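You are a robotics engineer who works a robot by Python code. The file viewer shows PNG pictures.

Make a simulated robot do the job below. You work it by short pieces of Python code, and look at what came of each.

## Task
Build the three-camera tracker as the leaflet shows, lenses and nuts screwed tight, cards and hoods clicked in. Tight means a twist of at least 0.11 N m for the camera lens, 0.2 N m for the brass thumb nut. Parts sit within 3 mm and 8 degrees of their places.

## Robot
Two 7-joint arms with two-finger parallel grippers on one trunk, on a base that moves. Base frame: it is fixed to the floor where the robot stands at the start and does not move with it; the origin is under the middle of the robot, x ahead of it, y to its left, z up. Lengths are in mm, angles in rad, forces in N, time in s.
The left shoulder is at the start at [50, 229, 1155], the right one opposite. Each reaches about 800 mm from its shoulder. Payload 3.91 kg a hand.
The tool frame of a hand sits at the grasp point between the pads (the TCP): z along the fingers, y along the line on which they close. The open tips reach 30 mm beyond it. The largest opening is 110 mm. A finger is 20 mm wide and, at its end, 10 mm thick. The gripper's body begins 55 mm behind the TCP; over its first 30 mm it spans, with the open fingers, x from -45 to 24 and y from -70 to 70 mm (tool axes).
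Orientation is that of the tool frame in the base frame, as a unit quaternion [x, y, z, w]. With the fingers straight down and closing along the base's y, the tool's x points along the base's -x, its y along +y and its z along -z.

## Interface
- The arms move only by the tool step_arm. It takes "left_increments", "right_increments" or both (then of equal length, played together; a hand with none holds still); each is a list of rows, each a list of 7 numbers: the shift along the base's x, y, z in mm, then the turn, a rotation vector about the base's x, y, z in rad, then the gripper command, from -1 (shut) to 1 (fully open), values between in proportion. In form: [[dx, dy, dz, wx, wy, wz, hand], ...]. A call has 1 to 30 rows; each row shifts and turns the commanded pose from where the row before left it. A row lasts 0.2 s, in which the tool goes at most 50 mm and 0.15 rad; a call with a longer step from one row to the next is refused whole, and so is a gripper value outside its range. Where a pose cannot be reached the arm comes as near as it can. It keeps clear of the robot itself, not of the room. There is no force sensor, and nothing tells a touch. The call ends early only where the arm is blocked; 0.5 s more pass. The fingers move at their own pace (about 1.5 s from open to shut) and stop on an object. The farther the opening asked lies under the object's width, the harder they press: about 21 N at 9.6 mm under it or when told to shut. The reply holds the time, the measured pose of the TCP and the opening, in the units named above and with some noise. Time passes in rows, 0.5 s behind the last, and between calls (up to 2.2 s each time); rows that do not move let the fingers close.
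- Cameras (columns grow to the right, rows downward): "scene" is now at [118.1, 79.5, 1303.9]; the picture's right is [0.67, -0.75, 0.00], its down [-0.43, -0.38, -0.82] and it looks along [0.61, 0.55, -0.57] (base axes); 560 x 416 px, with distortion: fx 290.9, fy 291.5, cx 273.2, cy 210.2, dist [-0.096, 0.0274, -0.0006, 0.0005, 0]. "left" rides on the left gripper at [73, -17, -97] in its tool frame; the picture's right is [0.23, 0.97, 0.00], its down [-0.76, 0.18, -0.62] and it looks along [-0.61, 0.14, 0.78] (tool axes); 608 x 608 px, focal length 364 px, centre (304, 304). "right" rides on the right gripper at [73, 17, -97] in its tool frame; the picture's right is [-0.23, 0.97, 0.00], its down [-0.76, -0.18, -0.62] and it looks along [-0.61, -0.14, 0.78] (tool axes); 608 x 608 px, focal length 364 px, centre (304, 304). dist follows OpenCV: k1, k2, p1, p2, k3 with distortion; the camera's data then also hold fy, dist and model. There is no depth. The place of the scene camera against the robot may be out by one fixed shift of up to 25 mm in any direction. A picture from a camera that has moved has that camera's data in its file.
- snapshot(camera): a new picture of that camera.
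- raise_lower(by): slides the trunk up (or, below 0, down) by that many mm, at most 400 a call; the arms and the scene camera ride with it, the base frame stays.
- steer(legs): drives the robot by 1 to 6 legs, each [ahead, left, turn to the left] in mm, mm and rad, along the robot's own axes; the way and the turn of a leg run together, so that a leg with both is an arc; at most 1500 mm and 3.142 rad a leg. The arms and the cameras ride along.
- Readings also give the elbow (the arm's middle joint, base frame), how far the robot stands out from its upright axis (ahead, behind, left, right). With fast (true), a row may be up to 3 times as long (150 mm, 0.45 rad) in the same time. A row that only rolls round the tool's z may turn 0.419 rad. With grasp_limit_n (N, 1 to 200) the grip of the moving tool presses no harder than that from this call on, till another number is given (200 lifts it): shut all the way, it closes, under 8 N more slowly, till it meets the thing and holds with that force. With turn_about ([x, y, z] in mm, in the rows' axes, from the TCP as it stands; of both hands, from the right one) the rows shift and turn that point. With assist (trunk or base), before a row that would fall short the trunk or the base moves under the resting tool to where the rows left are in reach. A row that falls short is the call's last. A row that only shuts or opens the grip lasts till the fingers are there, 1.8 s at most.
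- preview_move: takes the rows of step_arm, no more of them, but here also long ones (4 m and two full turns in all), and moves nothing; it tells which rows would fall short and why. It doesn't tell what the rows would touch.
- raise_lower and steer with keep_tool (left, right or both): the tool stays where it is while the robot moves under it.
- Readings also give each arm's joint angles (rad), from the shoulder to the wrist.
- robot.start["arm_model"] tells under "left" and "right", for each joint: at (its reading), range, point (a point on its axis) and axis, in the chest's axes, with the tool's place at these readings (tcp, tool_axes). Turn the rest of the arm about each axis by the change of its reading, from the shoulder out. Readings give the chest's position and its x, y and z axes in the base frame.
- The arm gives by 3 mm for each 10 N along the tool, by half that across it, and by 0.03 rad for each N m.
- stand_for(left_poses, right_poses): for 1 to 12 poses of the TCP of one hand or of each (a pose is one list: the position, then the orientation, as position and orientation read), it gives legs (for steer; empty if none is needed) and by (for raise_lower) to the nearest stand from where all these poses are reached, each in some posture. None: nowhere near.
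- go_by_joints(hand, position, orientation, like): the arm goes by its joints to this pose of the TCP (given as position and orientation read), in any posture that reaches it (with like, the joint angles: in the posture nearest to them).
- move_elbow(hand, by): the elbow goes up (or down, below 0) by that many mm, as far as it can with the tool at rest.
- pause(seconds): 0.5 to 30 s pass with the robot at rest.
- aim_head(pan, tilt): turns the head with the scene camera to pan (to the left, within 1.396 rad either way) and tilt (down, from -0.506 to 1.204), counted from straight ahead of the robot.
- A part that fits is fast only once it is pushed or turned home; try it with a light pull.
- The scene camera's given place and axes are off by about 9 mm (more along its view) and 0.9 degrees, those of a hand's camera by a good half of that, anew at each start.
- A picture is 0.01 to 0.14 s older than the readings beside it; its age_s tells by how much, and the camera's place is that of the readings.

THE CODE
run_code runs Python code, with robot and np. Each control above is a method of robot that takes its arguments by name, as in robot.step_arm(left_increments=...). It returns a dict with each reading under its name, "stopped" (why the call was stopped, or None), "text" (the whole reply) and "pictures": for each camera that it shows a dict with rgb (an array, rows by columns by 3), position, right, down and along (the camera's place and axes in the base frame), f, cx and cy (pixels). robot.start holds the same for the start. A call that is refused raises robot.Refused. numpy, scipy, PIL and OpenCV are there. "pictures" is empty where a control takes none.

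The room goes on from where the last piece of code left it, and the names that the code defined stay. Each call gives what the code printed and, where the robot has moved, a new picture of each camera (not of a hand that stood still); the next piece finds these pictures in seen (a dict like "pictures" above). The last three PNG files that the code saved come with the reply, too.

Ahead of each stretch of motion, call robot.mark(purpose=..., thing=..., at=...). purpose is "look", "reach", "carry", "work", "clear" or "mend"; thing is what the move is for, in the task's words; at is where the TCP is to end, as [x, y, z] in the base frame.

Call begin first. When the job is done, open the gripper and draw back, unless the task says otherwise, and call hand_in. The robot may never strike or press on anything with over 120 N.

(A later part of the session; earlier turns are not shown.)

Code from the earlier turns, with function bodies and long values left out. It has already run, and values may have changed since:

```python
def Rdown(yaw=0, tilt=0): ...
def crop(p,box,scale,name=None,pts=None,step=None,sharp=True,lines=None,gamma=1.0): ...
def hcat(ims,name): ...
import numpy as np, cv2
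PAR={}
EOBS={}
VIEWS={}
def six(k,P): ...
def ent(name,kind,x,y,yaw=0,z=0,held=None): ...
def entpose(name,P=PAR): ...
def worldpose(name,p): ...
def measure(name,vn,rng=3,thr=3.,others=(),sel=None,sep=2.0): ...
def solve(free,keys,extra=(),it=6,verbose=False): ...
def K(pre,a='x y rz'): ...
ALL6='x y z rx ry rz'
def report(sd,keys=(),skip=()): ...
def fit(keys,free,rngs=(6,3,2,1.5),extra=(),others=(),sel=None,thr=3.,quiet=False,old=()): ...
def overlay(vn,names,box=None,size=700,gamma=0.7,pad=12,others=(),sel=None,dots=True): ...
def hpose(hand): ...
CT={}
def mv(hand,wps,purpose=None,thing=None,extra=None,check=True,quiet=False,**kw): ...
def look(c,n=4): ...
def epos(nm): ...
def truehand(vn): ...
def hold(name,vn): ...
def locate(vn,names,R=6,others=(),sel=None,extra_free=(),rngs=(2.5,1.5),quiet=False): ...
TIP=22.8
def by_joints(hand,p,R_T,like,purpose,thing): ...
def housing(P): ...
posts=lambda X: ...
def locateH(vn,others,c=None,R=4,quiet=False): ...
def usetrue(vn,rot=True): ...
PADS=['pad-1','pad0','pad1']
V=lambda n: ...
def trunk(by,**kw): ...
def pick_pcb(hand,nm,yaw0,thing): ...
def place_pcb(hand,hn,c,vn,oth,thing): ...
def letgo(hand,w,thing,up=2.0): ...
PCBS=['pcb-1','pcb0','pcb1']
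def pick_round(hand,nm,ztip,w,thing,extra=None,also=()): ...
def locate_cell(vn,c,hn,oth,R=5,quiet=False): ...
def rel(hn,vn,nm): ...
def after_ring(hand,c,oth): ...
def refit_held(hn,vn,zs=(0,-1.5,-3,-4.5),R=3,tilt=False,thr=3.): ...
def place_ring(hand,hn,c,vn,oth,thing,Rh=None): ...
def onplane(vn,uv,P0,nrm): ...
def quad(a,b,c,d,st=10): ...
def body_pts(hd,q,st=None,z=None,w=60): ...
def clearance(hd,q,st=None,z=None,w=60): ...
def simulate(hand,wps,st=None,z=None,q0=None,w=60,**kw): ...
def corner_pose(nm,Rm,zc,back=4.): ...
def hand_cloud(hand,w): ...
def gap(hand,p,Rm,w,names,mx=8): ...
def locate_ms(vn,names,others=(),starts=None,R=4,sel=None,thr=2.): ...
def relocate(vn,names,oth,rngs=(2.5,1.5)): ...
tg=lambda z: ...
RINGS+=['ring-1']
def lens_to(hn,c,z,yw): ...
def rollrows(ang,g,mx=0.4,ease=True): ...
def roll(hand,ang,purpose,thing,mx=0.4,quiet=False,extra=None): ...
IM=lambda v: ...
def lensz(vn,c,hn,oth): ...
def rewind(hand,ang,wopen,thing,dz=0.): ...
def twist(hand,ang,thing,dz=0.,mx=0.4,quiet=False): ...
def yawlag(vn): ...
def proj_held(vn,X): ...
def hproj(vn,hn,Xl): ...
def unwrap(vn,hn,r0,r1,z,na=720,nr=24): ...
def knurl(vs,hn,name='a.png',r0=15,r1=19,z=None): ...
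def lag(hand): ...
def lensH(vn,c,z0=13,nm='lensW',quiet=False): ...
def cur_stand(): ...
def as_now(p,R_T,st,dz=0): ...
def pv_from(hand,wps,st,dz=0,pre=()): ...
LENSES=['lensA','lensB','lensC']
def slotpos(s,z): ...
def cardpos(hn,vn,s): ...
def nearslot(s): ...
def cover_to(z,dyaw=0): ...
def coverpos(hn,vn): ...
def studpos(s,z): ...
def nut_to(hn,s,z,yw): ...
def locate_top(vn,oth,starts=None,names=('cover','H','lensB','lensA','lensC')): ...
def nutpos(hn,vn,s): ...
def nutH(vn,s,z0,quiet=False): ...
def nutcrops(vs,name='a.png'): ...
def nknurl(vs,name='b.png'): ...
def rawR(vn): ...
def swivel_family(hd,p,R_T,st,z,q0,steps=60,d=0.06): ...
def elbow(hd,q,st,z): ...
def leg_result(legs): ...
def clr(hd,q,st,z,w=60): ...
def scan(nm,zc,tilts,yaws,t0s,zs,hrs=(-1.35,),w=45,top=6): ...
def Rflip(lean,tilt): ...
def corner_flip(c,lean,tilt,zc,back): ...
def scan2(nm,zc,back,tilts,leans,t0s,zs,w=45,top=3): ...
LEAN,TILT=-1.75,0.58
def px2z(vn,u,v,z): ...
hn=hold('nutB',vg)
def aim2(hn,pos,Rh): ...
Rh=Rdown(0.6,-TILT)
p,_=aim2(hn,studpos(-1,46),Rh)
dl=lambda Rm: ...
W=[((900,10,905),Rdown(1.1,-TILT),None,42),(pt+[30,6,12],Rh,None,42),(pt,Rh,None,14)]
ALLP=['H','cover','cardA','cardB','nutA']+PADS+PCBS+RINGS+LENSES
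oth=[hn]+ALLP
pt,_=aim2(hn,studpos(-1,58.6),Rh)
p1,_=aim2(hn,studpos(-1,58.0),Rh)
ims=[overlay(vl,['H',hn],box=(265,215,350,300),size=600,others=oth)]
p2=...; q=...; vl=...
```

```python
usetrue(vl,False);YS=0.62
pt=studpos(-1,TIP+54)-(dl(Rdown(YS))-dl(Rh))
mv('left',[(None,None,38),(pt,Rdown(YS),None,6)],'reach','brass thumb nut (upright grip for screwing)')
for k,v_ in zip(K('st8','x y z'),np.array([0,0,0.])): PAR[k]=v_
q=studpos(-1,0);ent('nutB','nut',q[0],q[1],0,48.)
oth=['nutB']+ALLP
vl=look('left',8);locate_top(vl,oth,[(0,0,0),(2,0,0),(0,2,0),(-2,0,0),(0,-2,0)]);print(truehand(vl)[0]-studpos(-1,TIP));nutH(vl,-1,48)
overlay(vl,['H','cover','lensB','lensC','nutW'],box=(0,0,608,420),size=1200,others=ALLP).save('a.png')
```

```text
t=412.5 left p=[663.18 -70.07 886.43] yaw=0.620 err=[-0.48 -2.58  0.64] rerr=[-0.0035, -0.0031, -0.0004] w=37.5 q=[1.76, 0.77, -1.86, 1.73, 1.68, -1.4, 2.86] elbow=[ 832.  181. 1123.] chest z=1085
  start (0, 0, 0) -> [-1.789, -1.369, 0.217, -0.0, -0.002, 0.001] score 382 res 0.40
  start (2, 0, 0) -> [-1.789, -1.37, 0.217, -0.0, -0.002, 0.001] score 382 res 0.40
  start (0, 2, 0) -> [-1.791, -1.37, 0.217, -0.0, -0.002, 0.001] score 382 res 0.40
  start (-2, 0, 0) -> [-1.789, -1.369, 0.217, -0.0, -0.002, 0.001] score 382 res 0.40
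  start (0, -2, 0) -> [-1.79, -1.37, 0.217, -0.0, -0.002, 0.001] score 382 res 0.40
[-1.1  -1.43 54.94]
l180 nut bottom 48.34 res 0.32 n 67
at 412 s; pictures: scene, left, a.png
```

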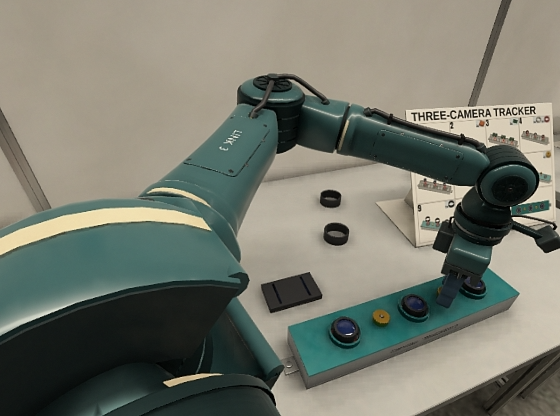

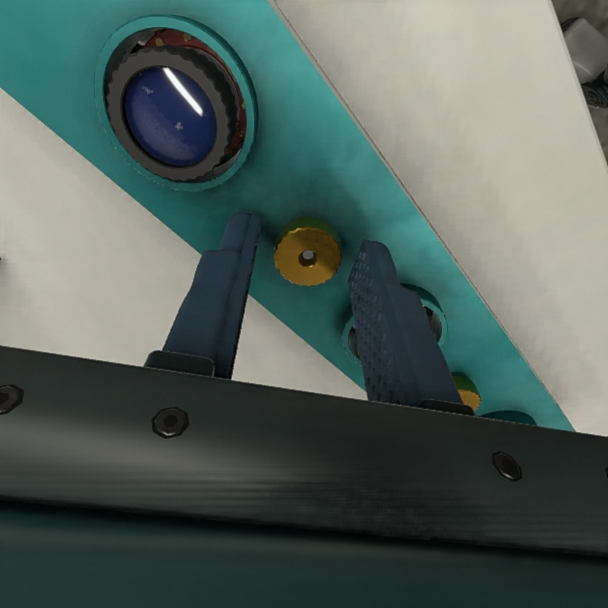

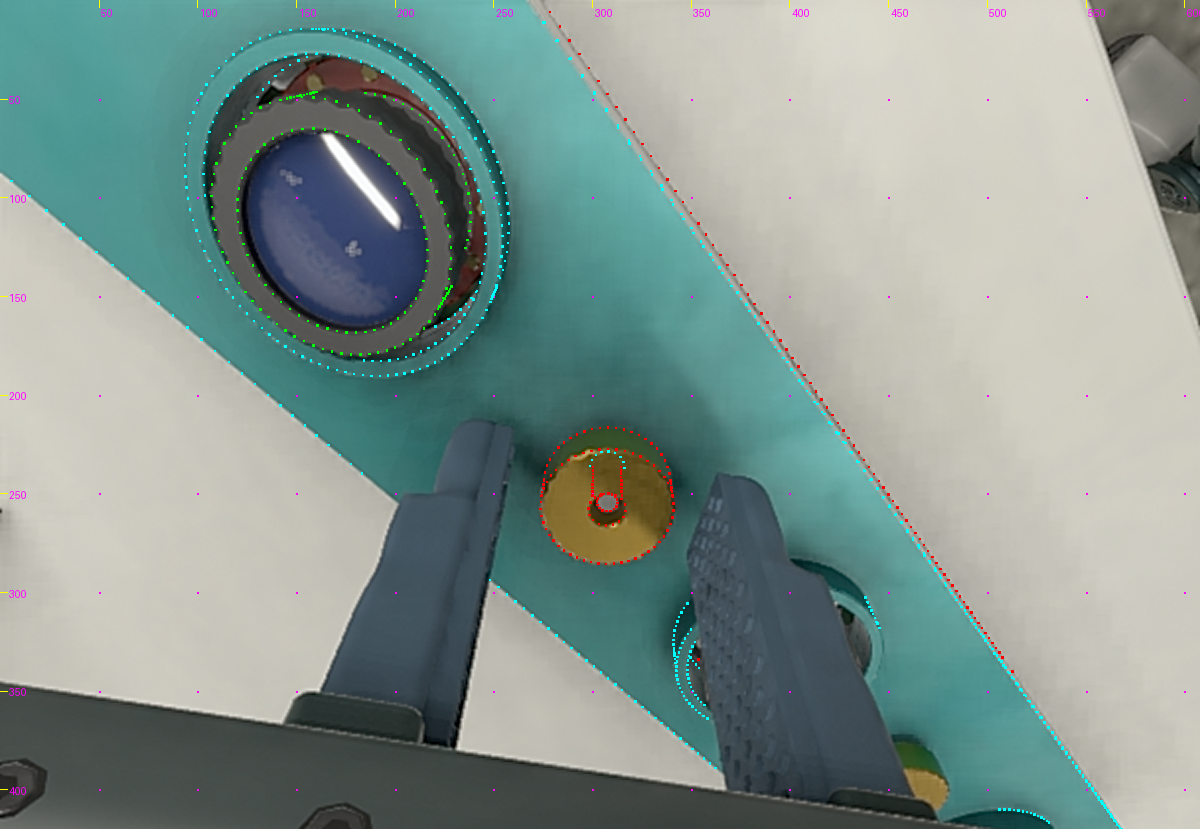

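```python
usetrue(vl,False)
mv('left',[(studpos(-1,TIP+49.0),None,33,3),(None,None,0)],'work','grip the brass thumb nut',ease=False)
v0=look('left',8);locate_top(v0,oth,[(-1.5,-1.5,0),(0,0,0)]);print(truehand(v0)[0]-studpos(-1,TIP));nutH(v0,-1,48);PAR['nutB.z']=48.2
hn=hold('nutB',v0);PAR[hn+'.rx']=PAR[hn+'.ry']=0;oth=[hn]+ALLP
SK=5.65
twist('left',-SK,'screw down the brass thumb nut',dz=-2.4)
vl=look('left',8);locate_top(vl,oth,[(-1.5,-1.5,0),(0,0,0),(0,0,1.5)]);yawlag(vl);nutH(vl,-1,47.3);print('tips above cover',truehand(vl)[0][2]-TIP-PAR['zt']-43.05)
nutcrops([v0,vl]);nknurl([v0,vl])
```

```text
t=413.8 left p=[668.18 -63.65 877.7 ] yaw=0.622 err=[ 0.45  1.05 -1.62] rerr=[-0.0058, -0.0045, 0.0017] w=24.6 q=[1.75, 0.78, -1.86, 1.74, 1.67, -1.39, 2.86] elbow=[ 833.  183. 1121.] chest z=1085
  start (-1.5, -1.5, 0) -> [-0.885, -1.207, 0.569, 0.001, -0.002, -0.001] score 341 res 0.45
  start (0, 0, 0) -> [-0.885, -1.207, 0.569, 0.001, -0.002, -0.001] score 341 res 0.45
[-0.23 -0.11 48.06]
l181 nut bottom 48.37 res 0.39 n 50
nutBh [0.202, 0.126, -22.664, 0.007, 0.002, -0.621]
t=417.5 left p=[669.4  -64.14 876.61] yaw=1.258 err=[ 1.66  0.56 -0.32] rerr=[-0.0011, 0.0018, 0.0044] w=24.4 q=[1.67, 0.79, -1.75, 1.73, 1.62, -1.44, -2.78] elbow=[ 838.  182. 1103.] chest z=1085
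  start (-1.5, -1.5, 0) -> [-0.936, -0.845, 0.805, -0.001, 0.005, 0.001] score 182 res 0.53
  start (0, 0, 0) -> [-0.935, -0.845, 0.804, -0.001, 0.005, 0.001] score 182 res 0.53
  start (0, 0, 1.5) -> [-0.938, -0.841, 0.81, -0.001, 0.005, 0.001] score 182 res 0.53
true rot err [-0.0016, 0.0071, 0.005] true pos err [ 0.15 -0.33  0.43]
l182 nut bottom 47.30 res 0.36 n 44
tips above cover 3.9843420004360297
at 417 s; pictures: scene, left, a.png, b.png
```

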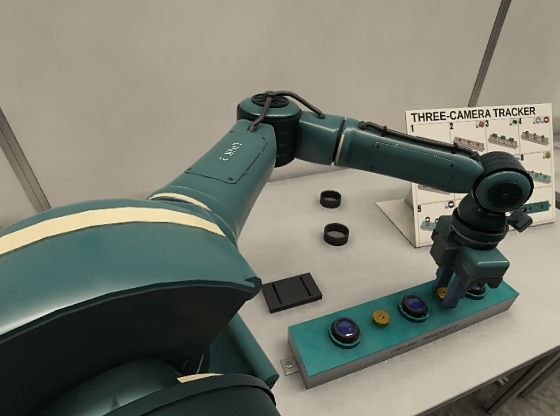

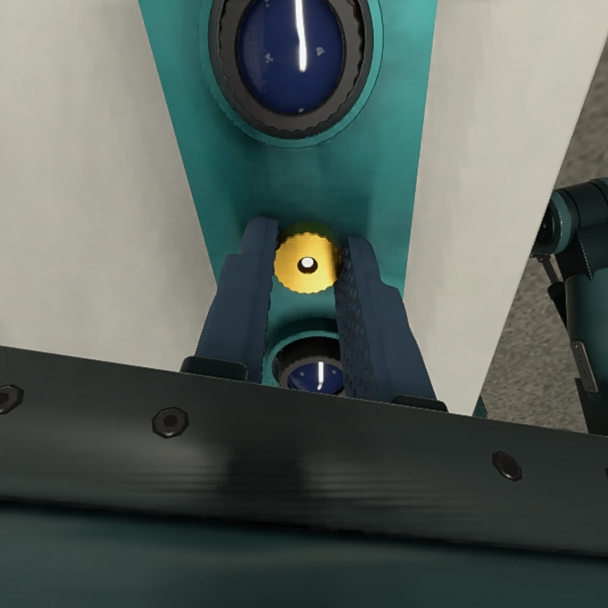

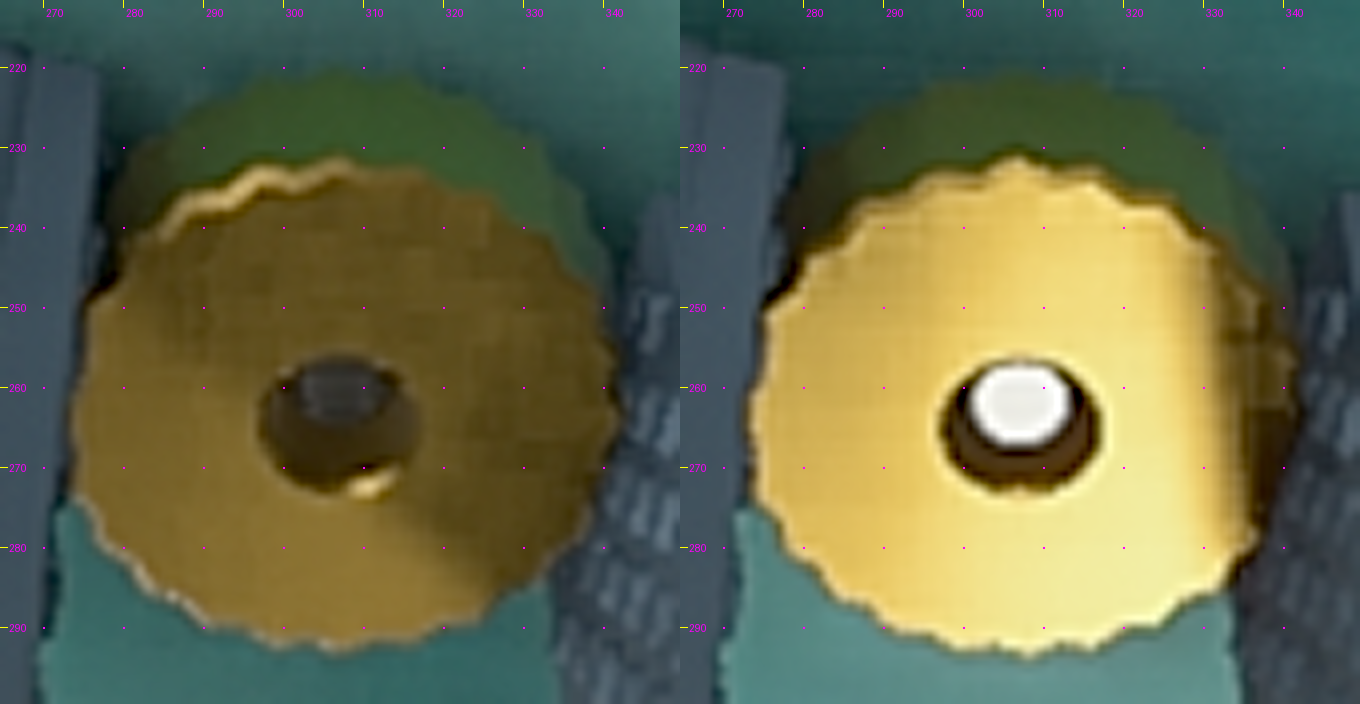

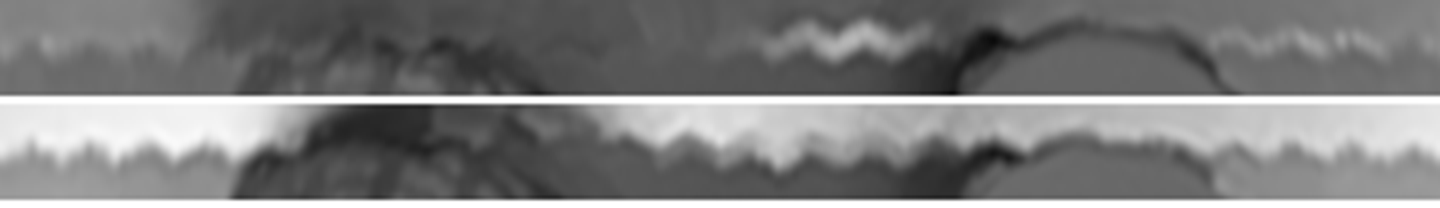

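```python
vs=[]
for k in range(3):
    rewind('left',SK,33,'screw down the brass thumb nut: wind the wrist back and grip again')
    vs.append(look('left',4))
    twist('left',-SK,'screw down the brass thumb nut',dz=-0.5 if k<2 else 0)
    vl=look('left',8);locate_top(vl,oth,[(-1,-1,0),(0,0,1.5)]);yawlag(vl);z1=nutH(vl,-1,46.4-0.9*k);vs.append(vl);print('tips above cover',truehand(vl)[0][2]-TIP-PAR['zt']-43.05)
nutcrops(vs[1::2]);nknurl(vs)
```

```text
t=422.2 left p=[668.7  -63.31 876.63] yaw=0.625 err=[ 0.96  1.39 -0.29] rerr=[0.0008, -0.0037, 0.0049] w=24.8 q=[1.74, 0.77, -1.86, 1.73, 1.66, -1.38, 2.87] elbow=[ 836.  178. 1126.] chest z=1088
t=425.9 left p=[669.29 -61.23 876.1 ] yaw=1.256 err=[ 1.55  3.47 -0.32] rerr=[0.0, 0.0001, 0.0031] w=24.7 q=[1.66, 0.79, -1.75, 1.73, 1.61, -1.44, -2.78] elbow=[ 835.  183. 1103.] chest z=1088
  start (-1, -1, 0) -> [-0.841, -3.44, -0.392, -0.001, 0.005, 0.001] score 194 res 0.48
  start (0, 0, 1.5) -> [-0.839, -3.446, -0.394, -0.001, 0.005, 0.001] score 194 res 0.49
true rot err [-0.0013, 0.0047, 0.0045] true pos err [ 0.16 -0.1  -0.83]
l184 nut bottom 46.48 res 0.38 n 47
tips above cover 2.2192227298778135
t=430.2 left p=[669.09 -65.35 875.14] yaw=0.626 err=[ 1.35 -0.65 -1.28] rerr=[0.0004, -0.0044, 0.0059] w=24.9 q=[1.74, 0.77, -1.86, 1.73, 1.66, -1.38, 2.87] elbow=[ 834.  182. 1119.] chest z=1087
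t=433.8 left p=[668.1  -62.75 873.54] yaw=1.258 err=[ 0.37  1.95 -2.39] rerr=[-0.002, 0.0012, 0.005] w=25.1 q=[1.66, 0.79, -1.74, 1.74, 1.61, -1.45, -2.78] elbow=[ 839.  185. 1100.] chest z=1085
  start (-1, -1, 0) -> [0.19, -1.948, 0.551, -0.0, 0.004, -0.0] score 179 res 0.52
  start (0, 0, 1.5) -> [0.189, -1.948, 0.552, -0.0, 0.004, -0.0] score 179 res 0.52
true rot err [-0.0021, 0.0049, 0.0049] true pos err [ 0.21 -0.   -1.85]
l186 nut bottom 45.66 res 0.52 n 52
tips above cover 0.697671802514563
t=438.1 left p=[670.34 -63.41 874.49] yaw=0.626 err=[ 2.61  1.29 -1.43] rerr=[0.0013, -0.0044, 0.0064] w=25.1 q=[1.74, 0.77, -1.86, 1.73, 1.66, -1.38, 2.87] elbow=[ 837.  182. 1118.] chest z=1087
t=441.8 left p=[667.87 -63.41 874.52] yaw=1.258 err=[ 0.13  1.29 -1.4 ] rerr=[0.0005, 0.0019, 0.0047] w=25.2 q=[1.66, 0.79, -1.74, 1.73, 1.61, -1.44, -2.78] elbow=[ 839.  183. 1100.] chest z=1085
  start (-1, -1, 0) -> [0.542, -0.943, -0.303, -0.001, 0.004, 0.0] score 185 res 0.49
  start (0, 0, 1.5) -> [0.541, -0.947, -0.304, -0.001, 0.004, 0.0] score 185 res 0.50
true rot err [-0.0009, 0.0057, 0.0047] true pos err [ 0.29  0.21 -1.82]
l188 nut bottom 44.72 res 0.43 n 46
tips above cover 0.7327263126089321
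at 442 s; pictures: scene, left, a.png, b.png
```

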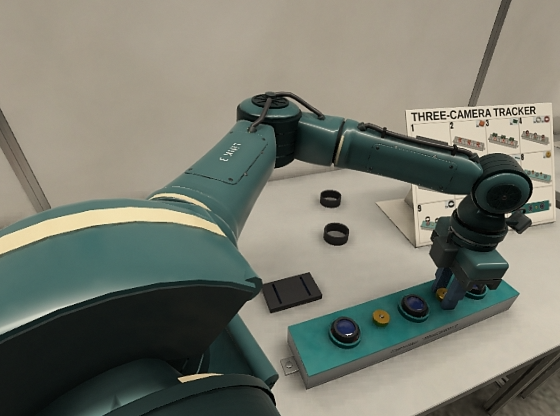

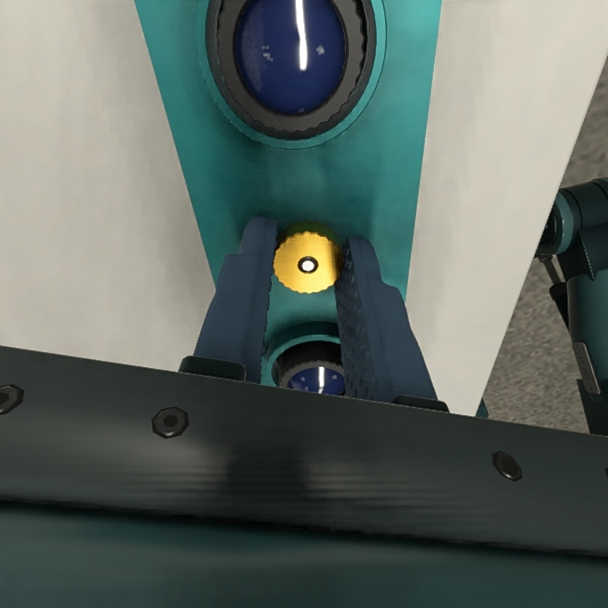

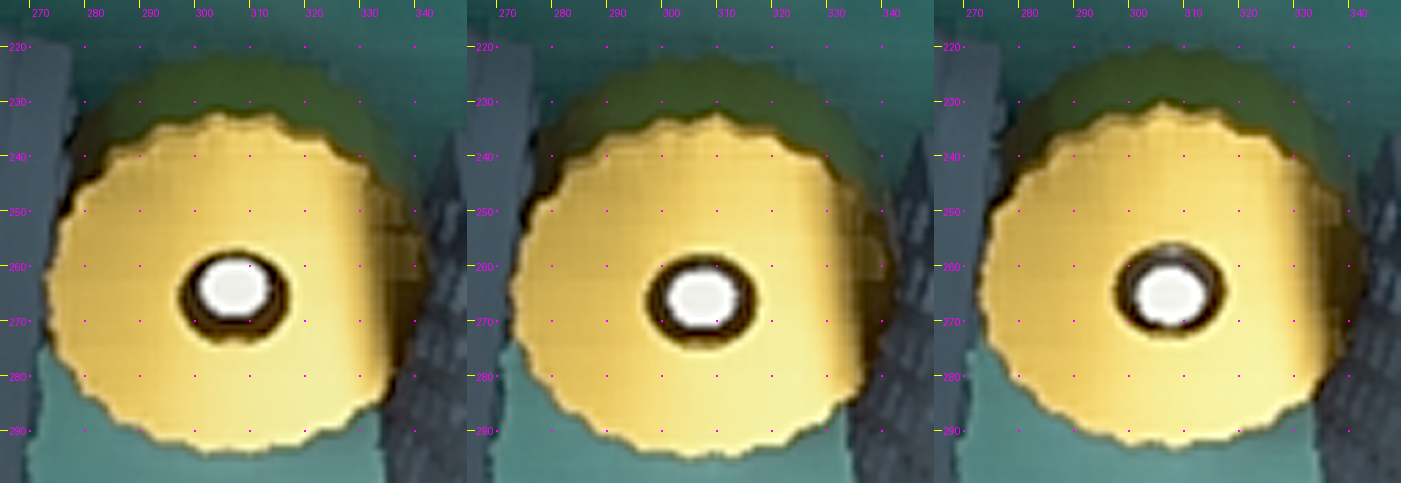

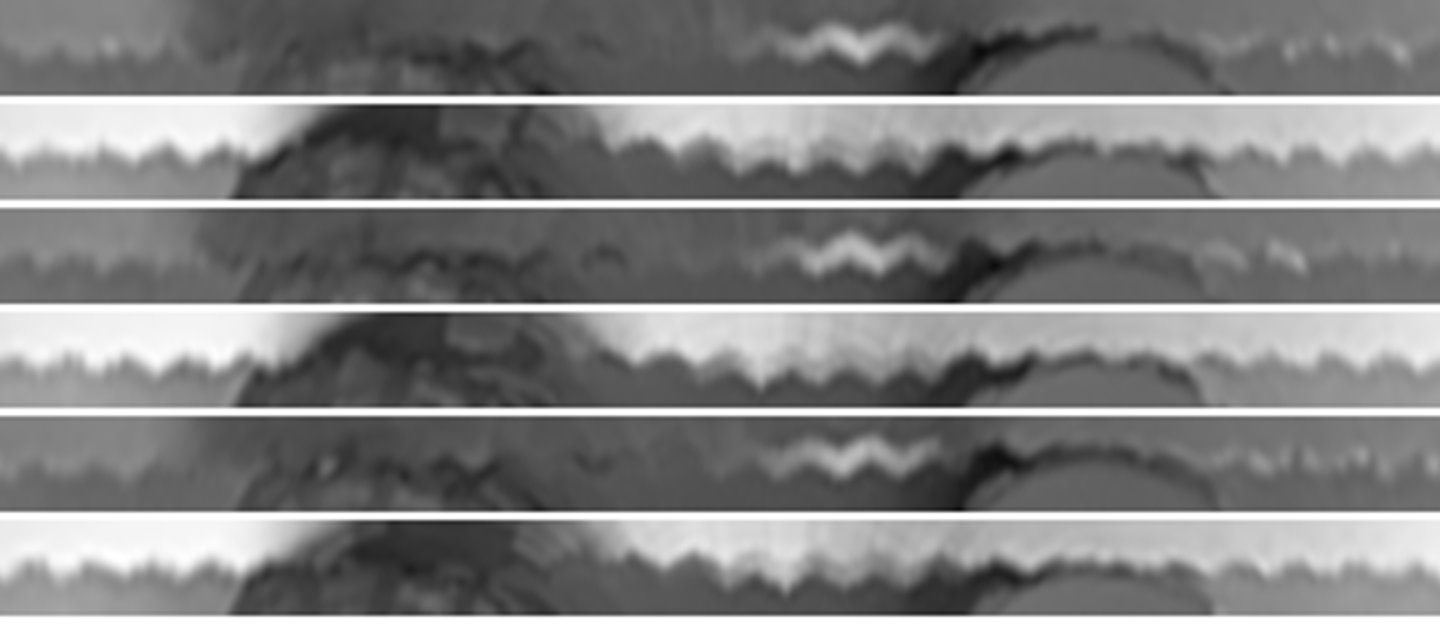

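```python
rewind('left',SK,33,'screw down the brass thumb nut: wind the wrist back and grip again',dz=1.2)
vs=[look('left',6)]
twist('left',-3.8,'screw down the brass thumb nut')
vl=look('left',8);locate_top(vl,oth,[(-1,-1,0),(0,0,1.5),(0,1,0)]);yawlag(vl);z1=nutH(vl,-1,44.2);vs.append(vl);print('tips above cover',truehand(vl)[0][2]-TIP-PAR['zt']-43.05)
twist('left',-0.13,'tighten the brass thumb nut')
vl=look('left',8);locate_top(vl,oth,[(-1,-1,0),(0,0,1.5),(0,1,0)]);yawlag(vl);z1=nutH(vl,-1,44.2);vs.append(vl)
nutcrops(vs);nknurl(vs)
```

```text
t=446.2 left p=[668.71 -62.43 875.41] yaw=0.628 err=[ 0.98  2.27 -1.72] rerr=[-0.0005, -0.0027, 0.0079] w=25.0 q=[1.74, 0.77, -1.86, 1.73, 1.66, -1.38, 2.87] elbow=[ 837.  181. 1118.] chest z=1086
t=448.8 left p=[670.08 -64.5  875.29] yaw=3.113 err=[ 2.34  0.2  -1.84] rerr=[-0.0045, 0.003, 0.0099] w=25.1 q=[1.67, 0.79, -1.77, 1.73, 1.62, -1.43, -0.93] elbow=[ 838.  179. 1104.] chest z=1086
  start (-1, -1, 0) -> [-1.548, 0.853, 1.378, -0.004, -0.013, 0.006] score 361 res 0.53
  start (0, 0, 1.5) -> [-1.533, 0.859, 1.376, -0.004, -0.012, 0.006] score 359 res 0.53
  start (0, 1, 0) -> [-1.547, 0.853, 1.378, -0.004, -0.013, 0.006] score 361 res 0.53
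true rot err [-0.0082, -0.0096, 0.016] true pos err [ 2.15  0.28 -1.25]
l190 nut bottom 44.18 res 0.35 n 52
tips above cover 2.5002193802996118
t=449.4 left p=[668.78 -65.14 874.56] yaw=2.984 err=[ 1.04 -0.44 -2.56] rerr=[-0.0058, 0.0004, 0.0104] w=25.0 q=[1.66, 0.79, -1.76, 1.73, 1.61, -1.44, -1.05] elbow=[ 835.  182. 1104.] chest z=1086
  start (-1, -1, 0) -> [-0.445, 1.154, 2.198, -0.003, -0.012, 0.004] score 363 res 0.53
  start (0, 0, 1.5) -> [-0.479, 1.146, 2.216, -0.003, -0.013, 0.004] score 366 res 0.53
  start (0, 1, 0) -> [-0.445, 1.154, 2.198, -0.003, -0.012, 0.004] score 363 res 0.53
true rot err [-0.009, -0.0122, 0.0145] true pos err [ 1.86  0.11 -1.2 ]
l191 nut bottom 44.22 res 0.34 n 52
at 449 s; pictures: scene, left, a.png, b.png
```

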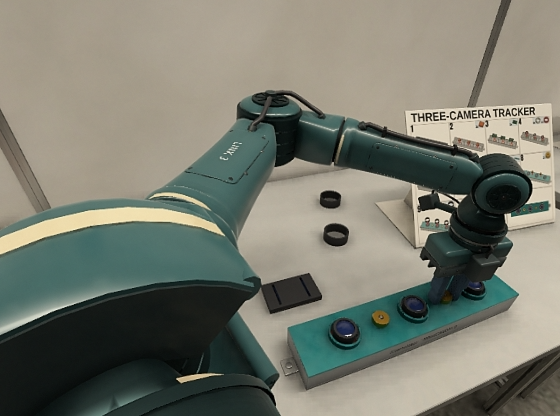

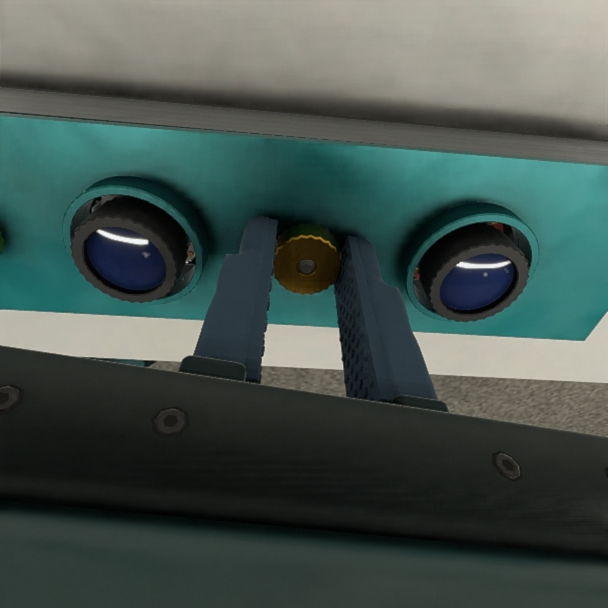

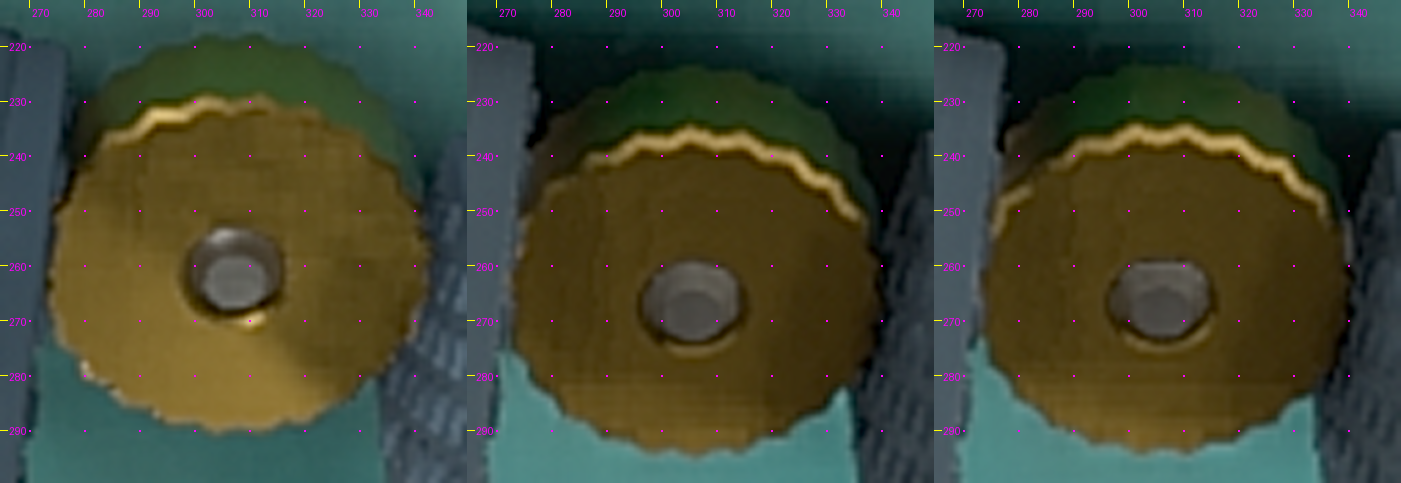

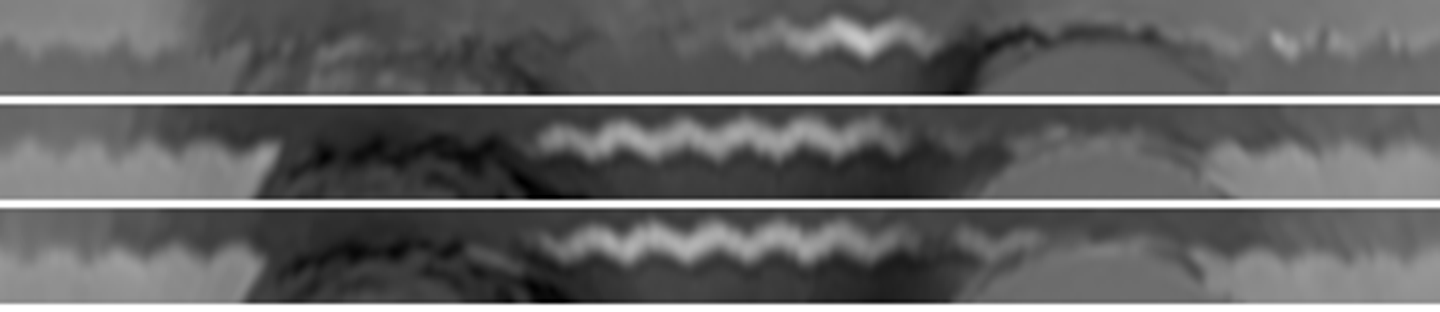

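```python
R0=hpose('left')[1]
mv('left',[(None,None,38)],'clear','brass thumb nut',ease=False)
R1=hpose('left')[1];sb=(R1*R0.inv()).as_rotvec();print('spring-back',np.round(sb,4).tolist(),'-> %.2f N m'%(-sb[2]/0.03))
q=studpos(-1,0);ent('nutB','nut',q[0],q[1],0,44.2);ALLP=ALLP+['nutB']
vl=look('left',8);locate_top(vl,ALLP,[(-1,1,1.5),(0,0,0)])
overlay(vl,['H','cover','lensB','lensC','nutB'],box=(0,50,608,400),size=1200,others=ALLP).save('a.png')
if -sb[2]>0.007:
    usetrue(vl,False);p0=CT['left'][0];ph=epos('hoodB');YH=3.14
    W=[(p0+[0,0,24],None,None,20),(p0+[30,8,44],None,None,30),((ph[0]-45,ph[1]-10,895),Rdown(YH),72,42),((ph[0],ph[1],PAR['zt']+TIP+36),None,None,25)]
    simulate('left',W,w=72)
    mv('left',W,'reach','black hood (near)')
    vl=look('left',8);locate(vl,['hoodB'],R=6);usetrue(vl,False);print(CT['left'][0]-epos('hoodB')-[0,0,TIP])
    overlay(vl,['hoodB','cst'],size=900).save('b.png')
```

```text
t=450.2 left p=[667.85 -61.89 875.86] yaw=2.974 err=[ 0.12  2.81 -1.27] rerr=[0.0025, -0.0017, 0.0005] w=37.6 q=[1.66, 0.78, -1.76, 1.73, 1.62, -1.44, -1.06] elbow=[ 835.  182. 1104.] chest z=1086
spring-back [0.0083, -0.0022, -0.0099] -> 0.33 N m
  start (-1, 1, 1.5) -> [0.175, 0.124, 0.829, -0.003, -0.012, 0.002] score 305 res 0.53
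  start (0, 0, 0) -> [0.154, 0.09, 0.833, -0.003, -0.013, 0.002] score 305 res 0.54
sim end q [ 1.66  1.19 -1.79  1.42  1.62 -1.44 -1.61] e 0.000 worst (85, 'finger', array([837., -18., 900.])) end: finger 106 wall 202 low body 111
t=453.3 left p=[916.94  -0.02 865.35] yaw=3.141 err=[ 0.02 -0.75 -0.98] rerr=[0.0009, 0.0009, 0.0006] w=72.0 q=[1.66, 1.19, -1.79, 1.42, 1.62, -1.44, -1.61] elbow=[ 886.  300. 1094.] chest z=1086
l193 shift [ 1.25 -0.38 -0.49] [-0.0028, 0.0043, 0.0007] sd [0.31 0.36 0.25]

hoodB/l193:325,0.53
[ 0.86 -1.46 34.87]
at 453 s; pictures: scene, left, a.png, b.png
```

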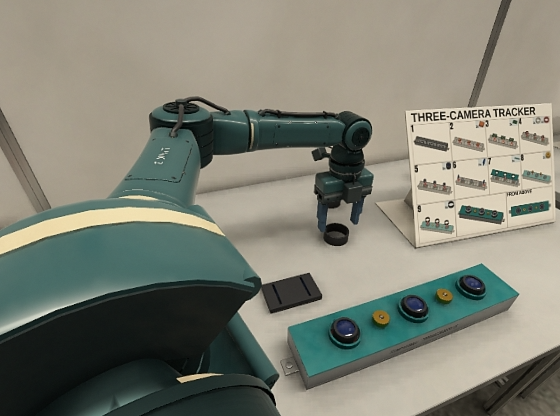

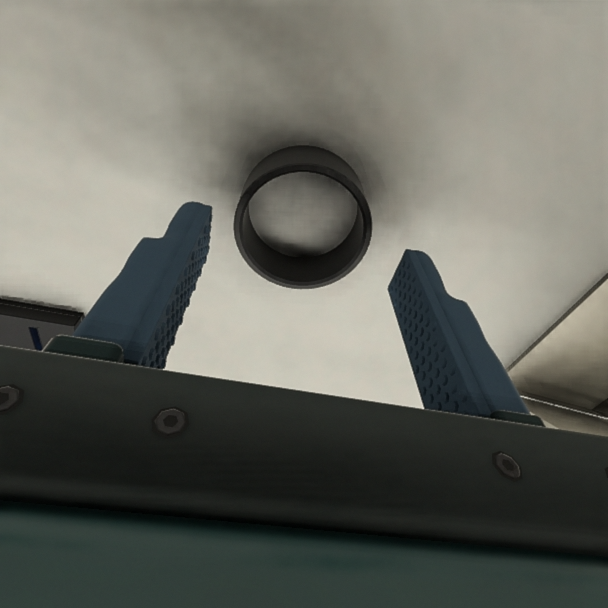

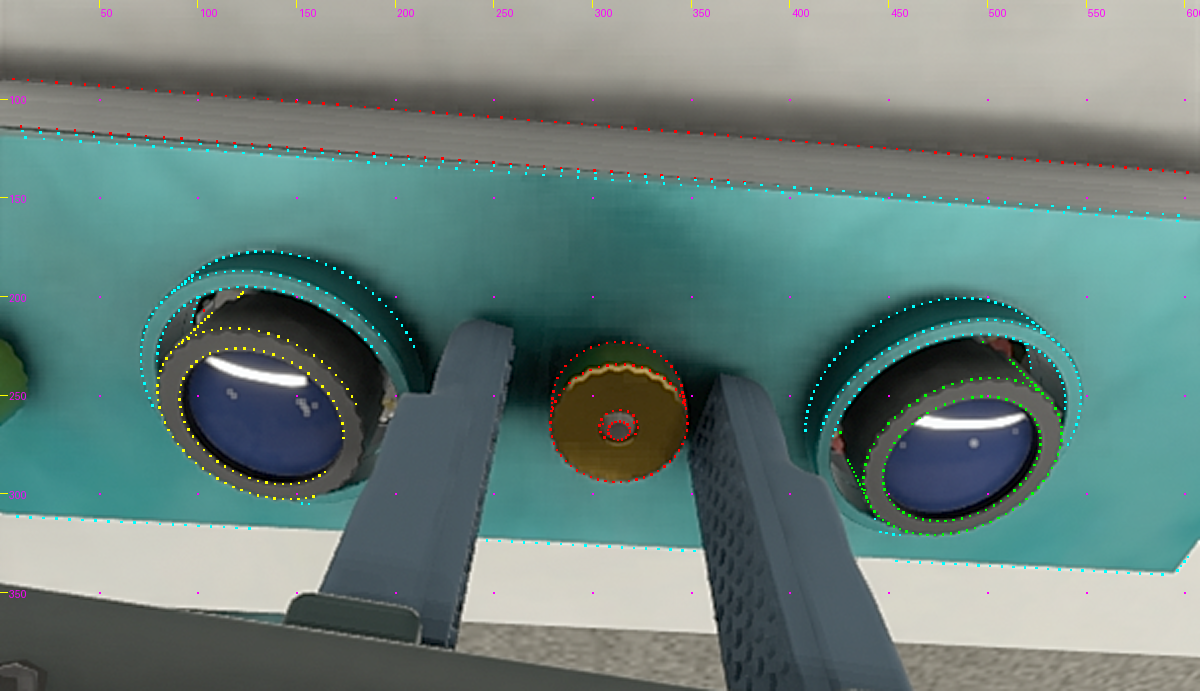

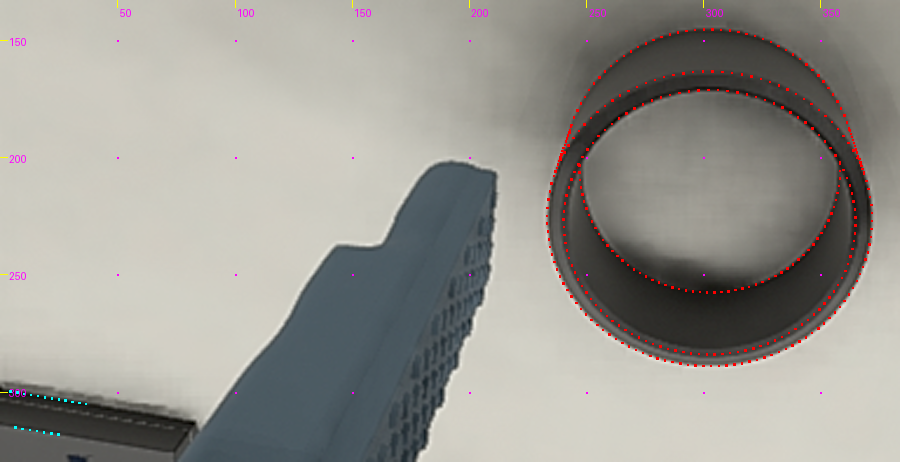

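```python
ks=[('hoodB',vl),('hoodB','l175'),('hoodA','l175'),('hoodB','l169'),('hoodB','l150')];PAR['hood.ri']=24.6
fr=K('hood','ro ri h')+K(vl,ALL6)+K('l175',ALL6)+K('l169','x y z')
for rg in(2.5,2,1.5,1.5):
    for k in ks: measure(*k,rg,2,['nutBh'][:0])
    sd=solve(fr,ks,it=3)
report({k:sd[k] for k in fr[:6]},ks);usetrue(vl,False);print(CT['left'][0]-epos('hoodB')-[0,0,TIP])
overlay(vl,['hoodB'],size=800).save('b.png')
hn,vg=pick_round('left','hoodB',8,0,'black hood')
overlay(vg,[hn],size=800,pad=25).save('a.png')
```

```text
hood.ro=28.14(0.02) hood.ri=24.76(0.03) hood.h=22.33(0.10)
hoodB/l193:309,0.16 hoodB/l175:70,0.85 hoodA/l175:97,0.57 hoodB/l169:185,0.83 hoodB/l150:88,0.30
[ 0.37 -1.57 34.56]
t=455.6 left p=[916.15   3.45 838.81] yaw=3.141 err=[-0.77  2.71  0.49] rerr=[0.0015, 0.0005, 0.0012] w=55.2 q=[1.61, 1.18, -1.8, 1.42, 1.61, -1.38, -1.61] elbow=[ 883.  296. 1085.] chest z=1086
l194 shift [ 0.26 -2.24 -0.24] [-0.0028, -0.0017, 0.0022] sd [0.26 0.31 0.23]

hoodB/l194:244,0.18
hoodBh [-0.269, 0.006, -30.979, -0.001, -0.001, 3.14]
at 456 s; pictures: scene, left, b.png, a.png
```

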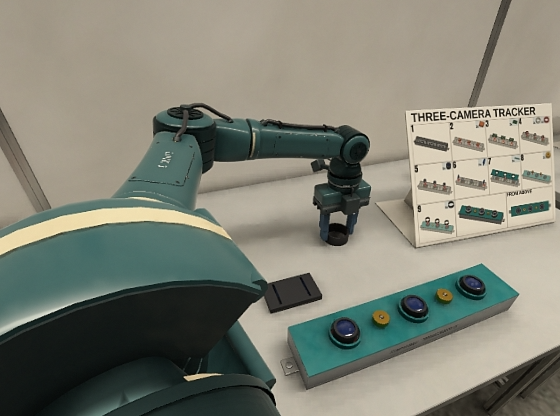

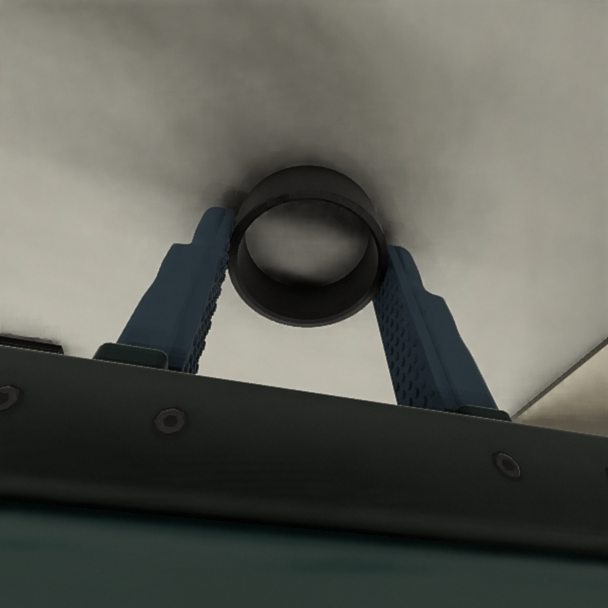

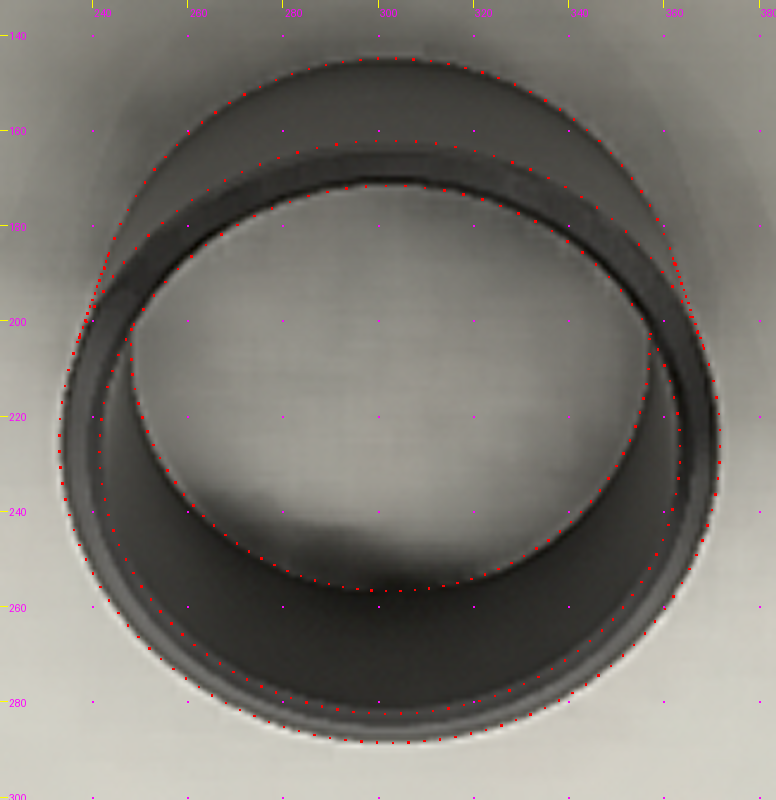

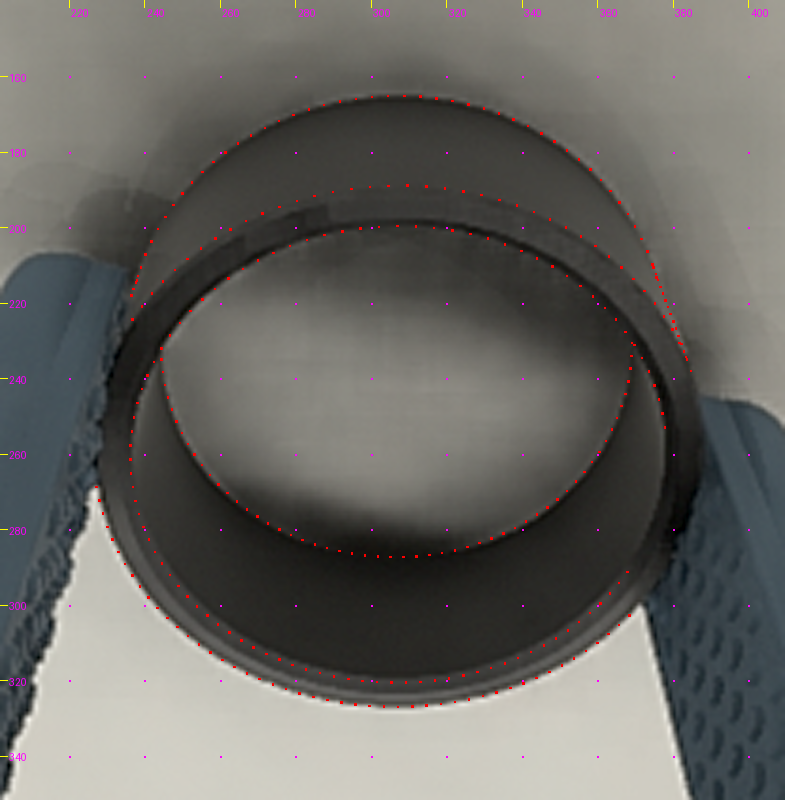

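```python
def collar(c,z):
    o,Rc=entpose('cover');q=o+Rc@np.array([0,c*PAR['h.pit'],0]);q[2]=PAR['zt']+z;return q
def hoodpos(hn,vn,c):
    o,Rm=worldpose(hn,VIEWS[vn]);q=o-collar(c,0);print('hood from collar',q,'lean',np.round(Rm[:2,2],4).tolist());return q
oth=[hn]+ALLP;Rh=Rdown(YH);p0=CT['left'][0]
pt,_=aim2(hn,collar(1,65),Rh)
W=[(p0+[0,0,5],None,None,4),(p0+[-25,12,45],None,None,28),((730,92,912),None,None,45),(pt+[6,3,7],Rh,None,30),(pt,Rh,None,8)]
simulate('left',W,w=56)
mv('left',W,'carry','black hood to the left collar')
vl=look('left',8);locate_top(vl,oth,[(0,0,0),(0,-2,0),(0,0,1.5),(2,0,0),(-2,0,0)]);fit([(hn,vl)],K(hn,'x y'),rngs=(2,1.5),others=[]);hoodpos(hn,vl,1)
overlay(vl,['H','cover','lensA','nutA',hn],box=(100,60,560,400),size=1200,others=oth).save('a.png')
```

```text
sim end q [ 1.76  1.28 -1.74  2.44  1.62 -1.54 -0.68] e 0.000 worst (105, 'body', array([917.,   1., 841.])) end: finger 284 wall 279 low body 148
t=458.8 left p=[665.62 123.86 904.05] yaw=-3.140 err=[-1.72  1.56  0.55] rerr=[0.001, 0.0009, 0.0034] w=55.2 q=[1.74, 1.28, -1.72, 2.45, 1.62, -1.54, -0.67] elbow=[ 887.  326. 1105.] chest z=1086
  start (0, 0, 0) -> [0.439, -1.338, 1.229, 0.001, -0.009, -0.002] score 381 res 0.37
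  start (0, -2, 0) -> [0.439, -1.338, 1.229, 0.001, -0.009, -0.002] score 381 res 0.37
  start (0, 0, 1.5) -> [0.442, -1.337, 1.229, 0.001, -0.009, -0.002] score 381 res 0.37
  start (2, 0, 0) -> [0.439, -1.338, 1.229, 0.001, -0.009, -0.002] score 381 res 0.37
  start (-2, 0, 0) -> [0.439, -1.34, 1.229, 0.001, -0.009, -0.002] score 381 res 0.37
hoodBh.x=-0.20(0.05) hoodBh.y=0.04(0.05)
hoodBh/l195:263,0.31
hood from collar [-0.19  0.48 66.14] lean [-0.0084, -0.0019]
at 459 s; pictures: scene, left, a.png
```

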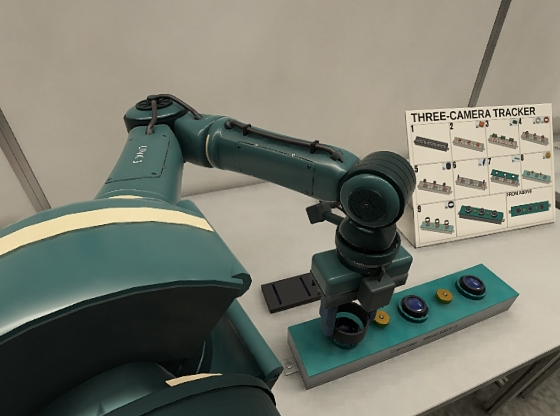

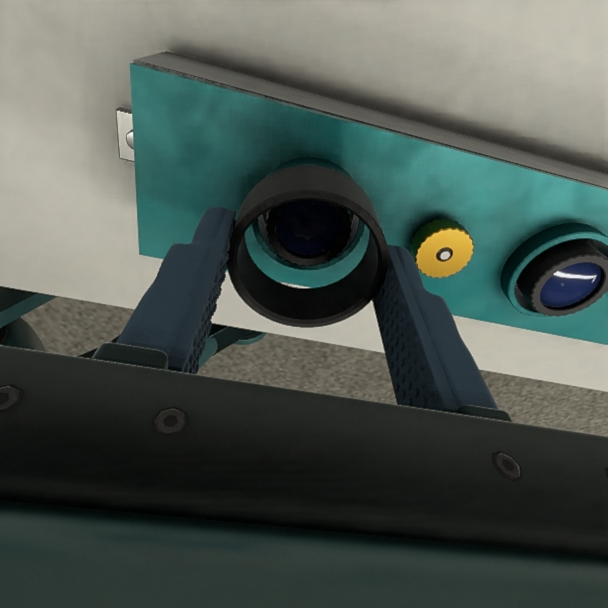

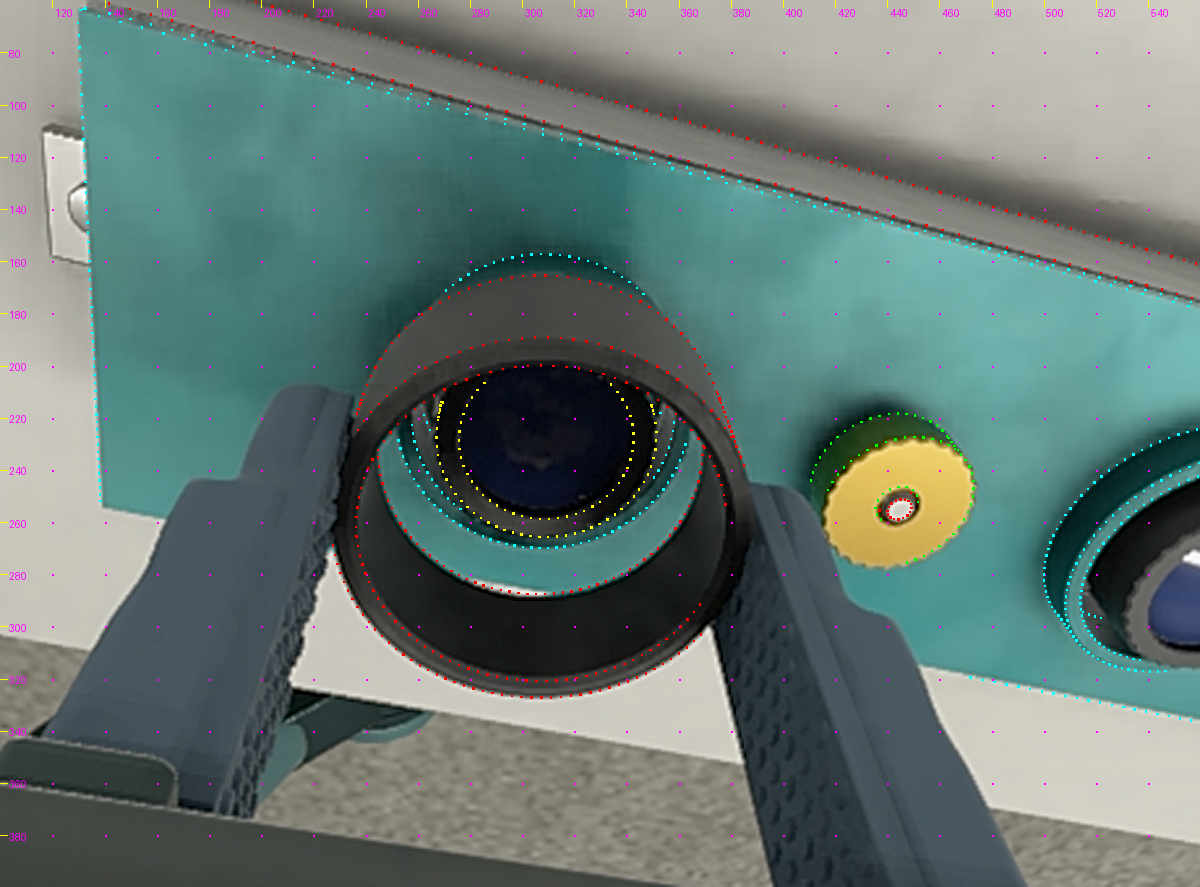

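```python
vs=['l195','l192','l180','l168','l153','l179','l176'];ks=[]
heldin={'l195':'hoodBh','l153':'nutAh','l179':None,'l176':None}
for v in vs:
    o_=[x for x in ALLP if not(x=='nutB' and v in('l168','l153','l176'))]+([heldin[v]] if heldin.get(v) else [])
    for n in('cover','H','lensA','lensB','lensC'):
        try:
            measure(n,v,2,2,[x for x in o_ if x!=n])
            if len(EOBS[(n,v)]['i'])>10: ks.append((n,v,[x for x in o_ if x!=n]))
        except Exception as e: pass
fr=K('cover','x y z rz')+K('cov','h W ri ro H')+K('lensA','x y z')+K('lensB','x y z')+K('lensC','x y z')+sum([K(v,ALL6) for v in vs],[])
for rg in(2,1.5,1.5):
    sd=solve(fr,[k[:2] for k in ks],it=3)
    for n,v,o_ in ks: measure(n,v,rg,2,o_)
sd=solve(fr,[k[:2] for k in ks],it=3)
report({k:sd[k] for k in fr[:18]},[k[:2] for k in ks]);o,RH=entpose('H');print((epos('cover')-o)@RH,PAR['cover.rz']-PAR['H.rz'])
for v in vs: print(v,np.round(six(v,PAR),3).tolist())
hoodpos(hn,vl,1)
overlay(vl,['H','cover','lensA',hn],box=(210,100,410,340),size=1000,others=oth).save('a.png')
```

```text
cover.x=667.77(0.03) cover.y=-2.48(0.07) cover.z=39.66(0.33) cover.rz=0.0002(0.0003) cov.h=2.91(0.32) cov.W=79.75(0.06) cov.ri=21.67(0.02) cov.ro=24.01(0.02) cov.H=12.90(0.31) lensA.x=668.39(0.06) lensA.y=122.55(0.09) lensA.z=28.16(0.13) lensB.x=668.01(0.04) lensB.y=-2.12(0.07) lensB.z=28.17(0.11) lensC.x=667.44(0.05) lensC.y=-127.28(0.07) lensC.z=28.16(0.12)
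cover/l195:363,0.41 H/l195:144,0.33 lensA/l195:71,0.34 lensB/l195:115,0.32 cover/l192:337,0.33 H/l192:118,0.23 lensB/l192:109,0.46 lensC/l192:142,0.44 cover/l180:506,0.32 H/l180:108,0.14 lensC/l180:147,0.52 cover/l168:325,0.24 H/l168:17,0.18 lensA/l168:62,0.22 lensB/l168:112,0.44 cover/l153:292,0.24 lensA/l153:76,0.24 lensB/l153:101,0.32 cover/l179:94,0.62 lensB/l179:23,0.38 lensC/l179:51,0.77 cover/l176:115,0.70 lensC/l176:65,0.56
[-0.22 -0.2  39.66] 0.004239788845764677
l195 [0.411, -0.189, 0.683, -0.004, -0.009, -0.001]
l192 [0.746, -0.203, 0.764, -0.001, -0.01, 0.001]
l180 [-1.529, -1.484, 0.174, -0.0, -0.001, 0.001]
l168 [-0.26, -0.749, 0.497, -0.002, -0.003, 0.001]
l153 [-0.415, -2.214, -0.184, 0.002, 0.002, 0.003]
l179 [1.332, 1.37, 0.046, 0.004, 0.001, -0.002]
l176 [-0.103, 1.97, 1.434, 0.005, 0.003, -0.007]
hood from collar [-0.37  0.79 65.69] lean [-0.0082, 0.0033]
at 459 s; pictures: a.png
```

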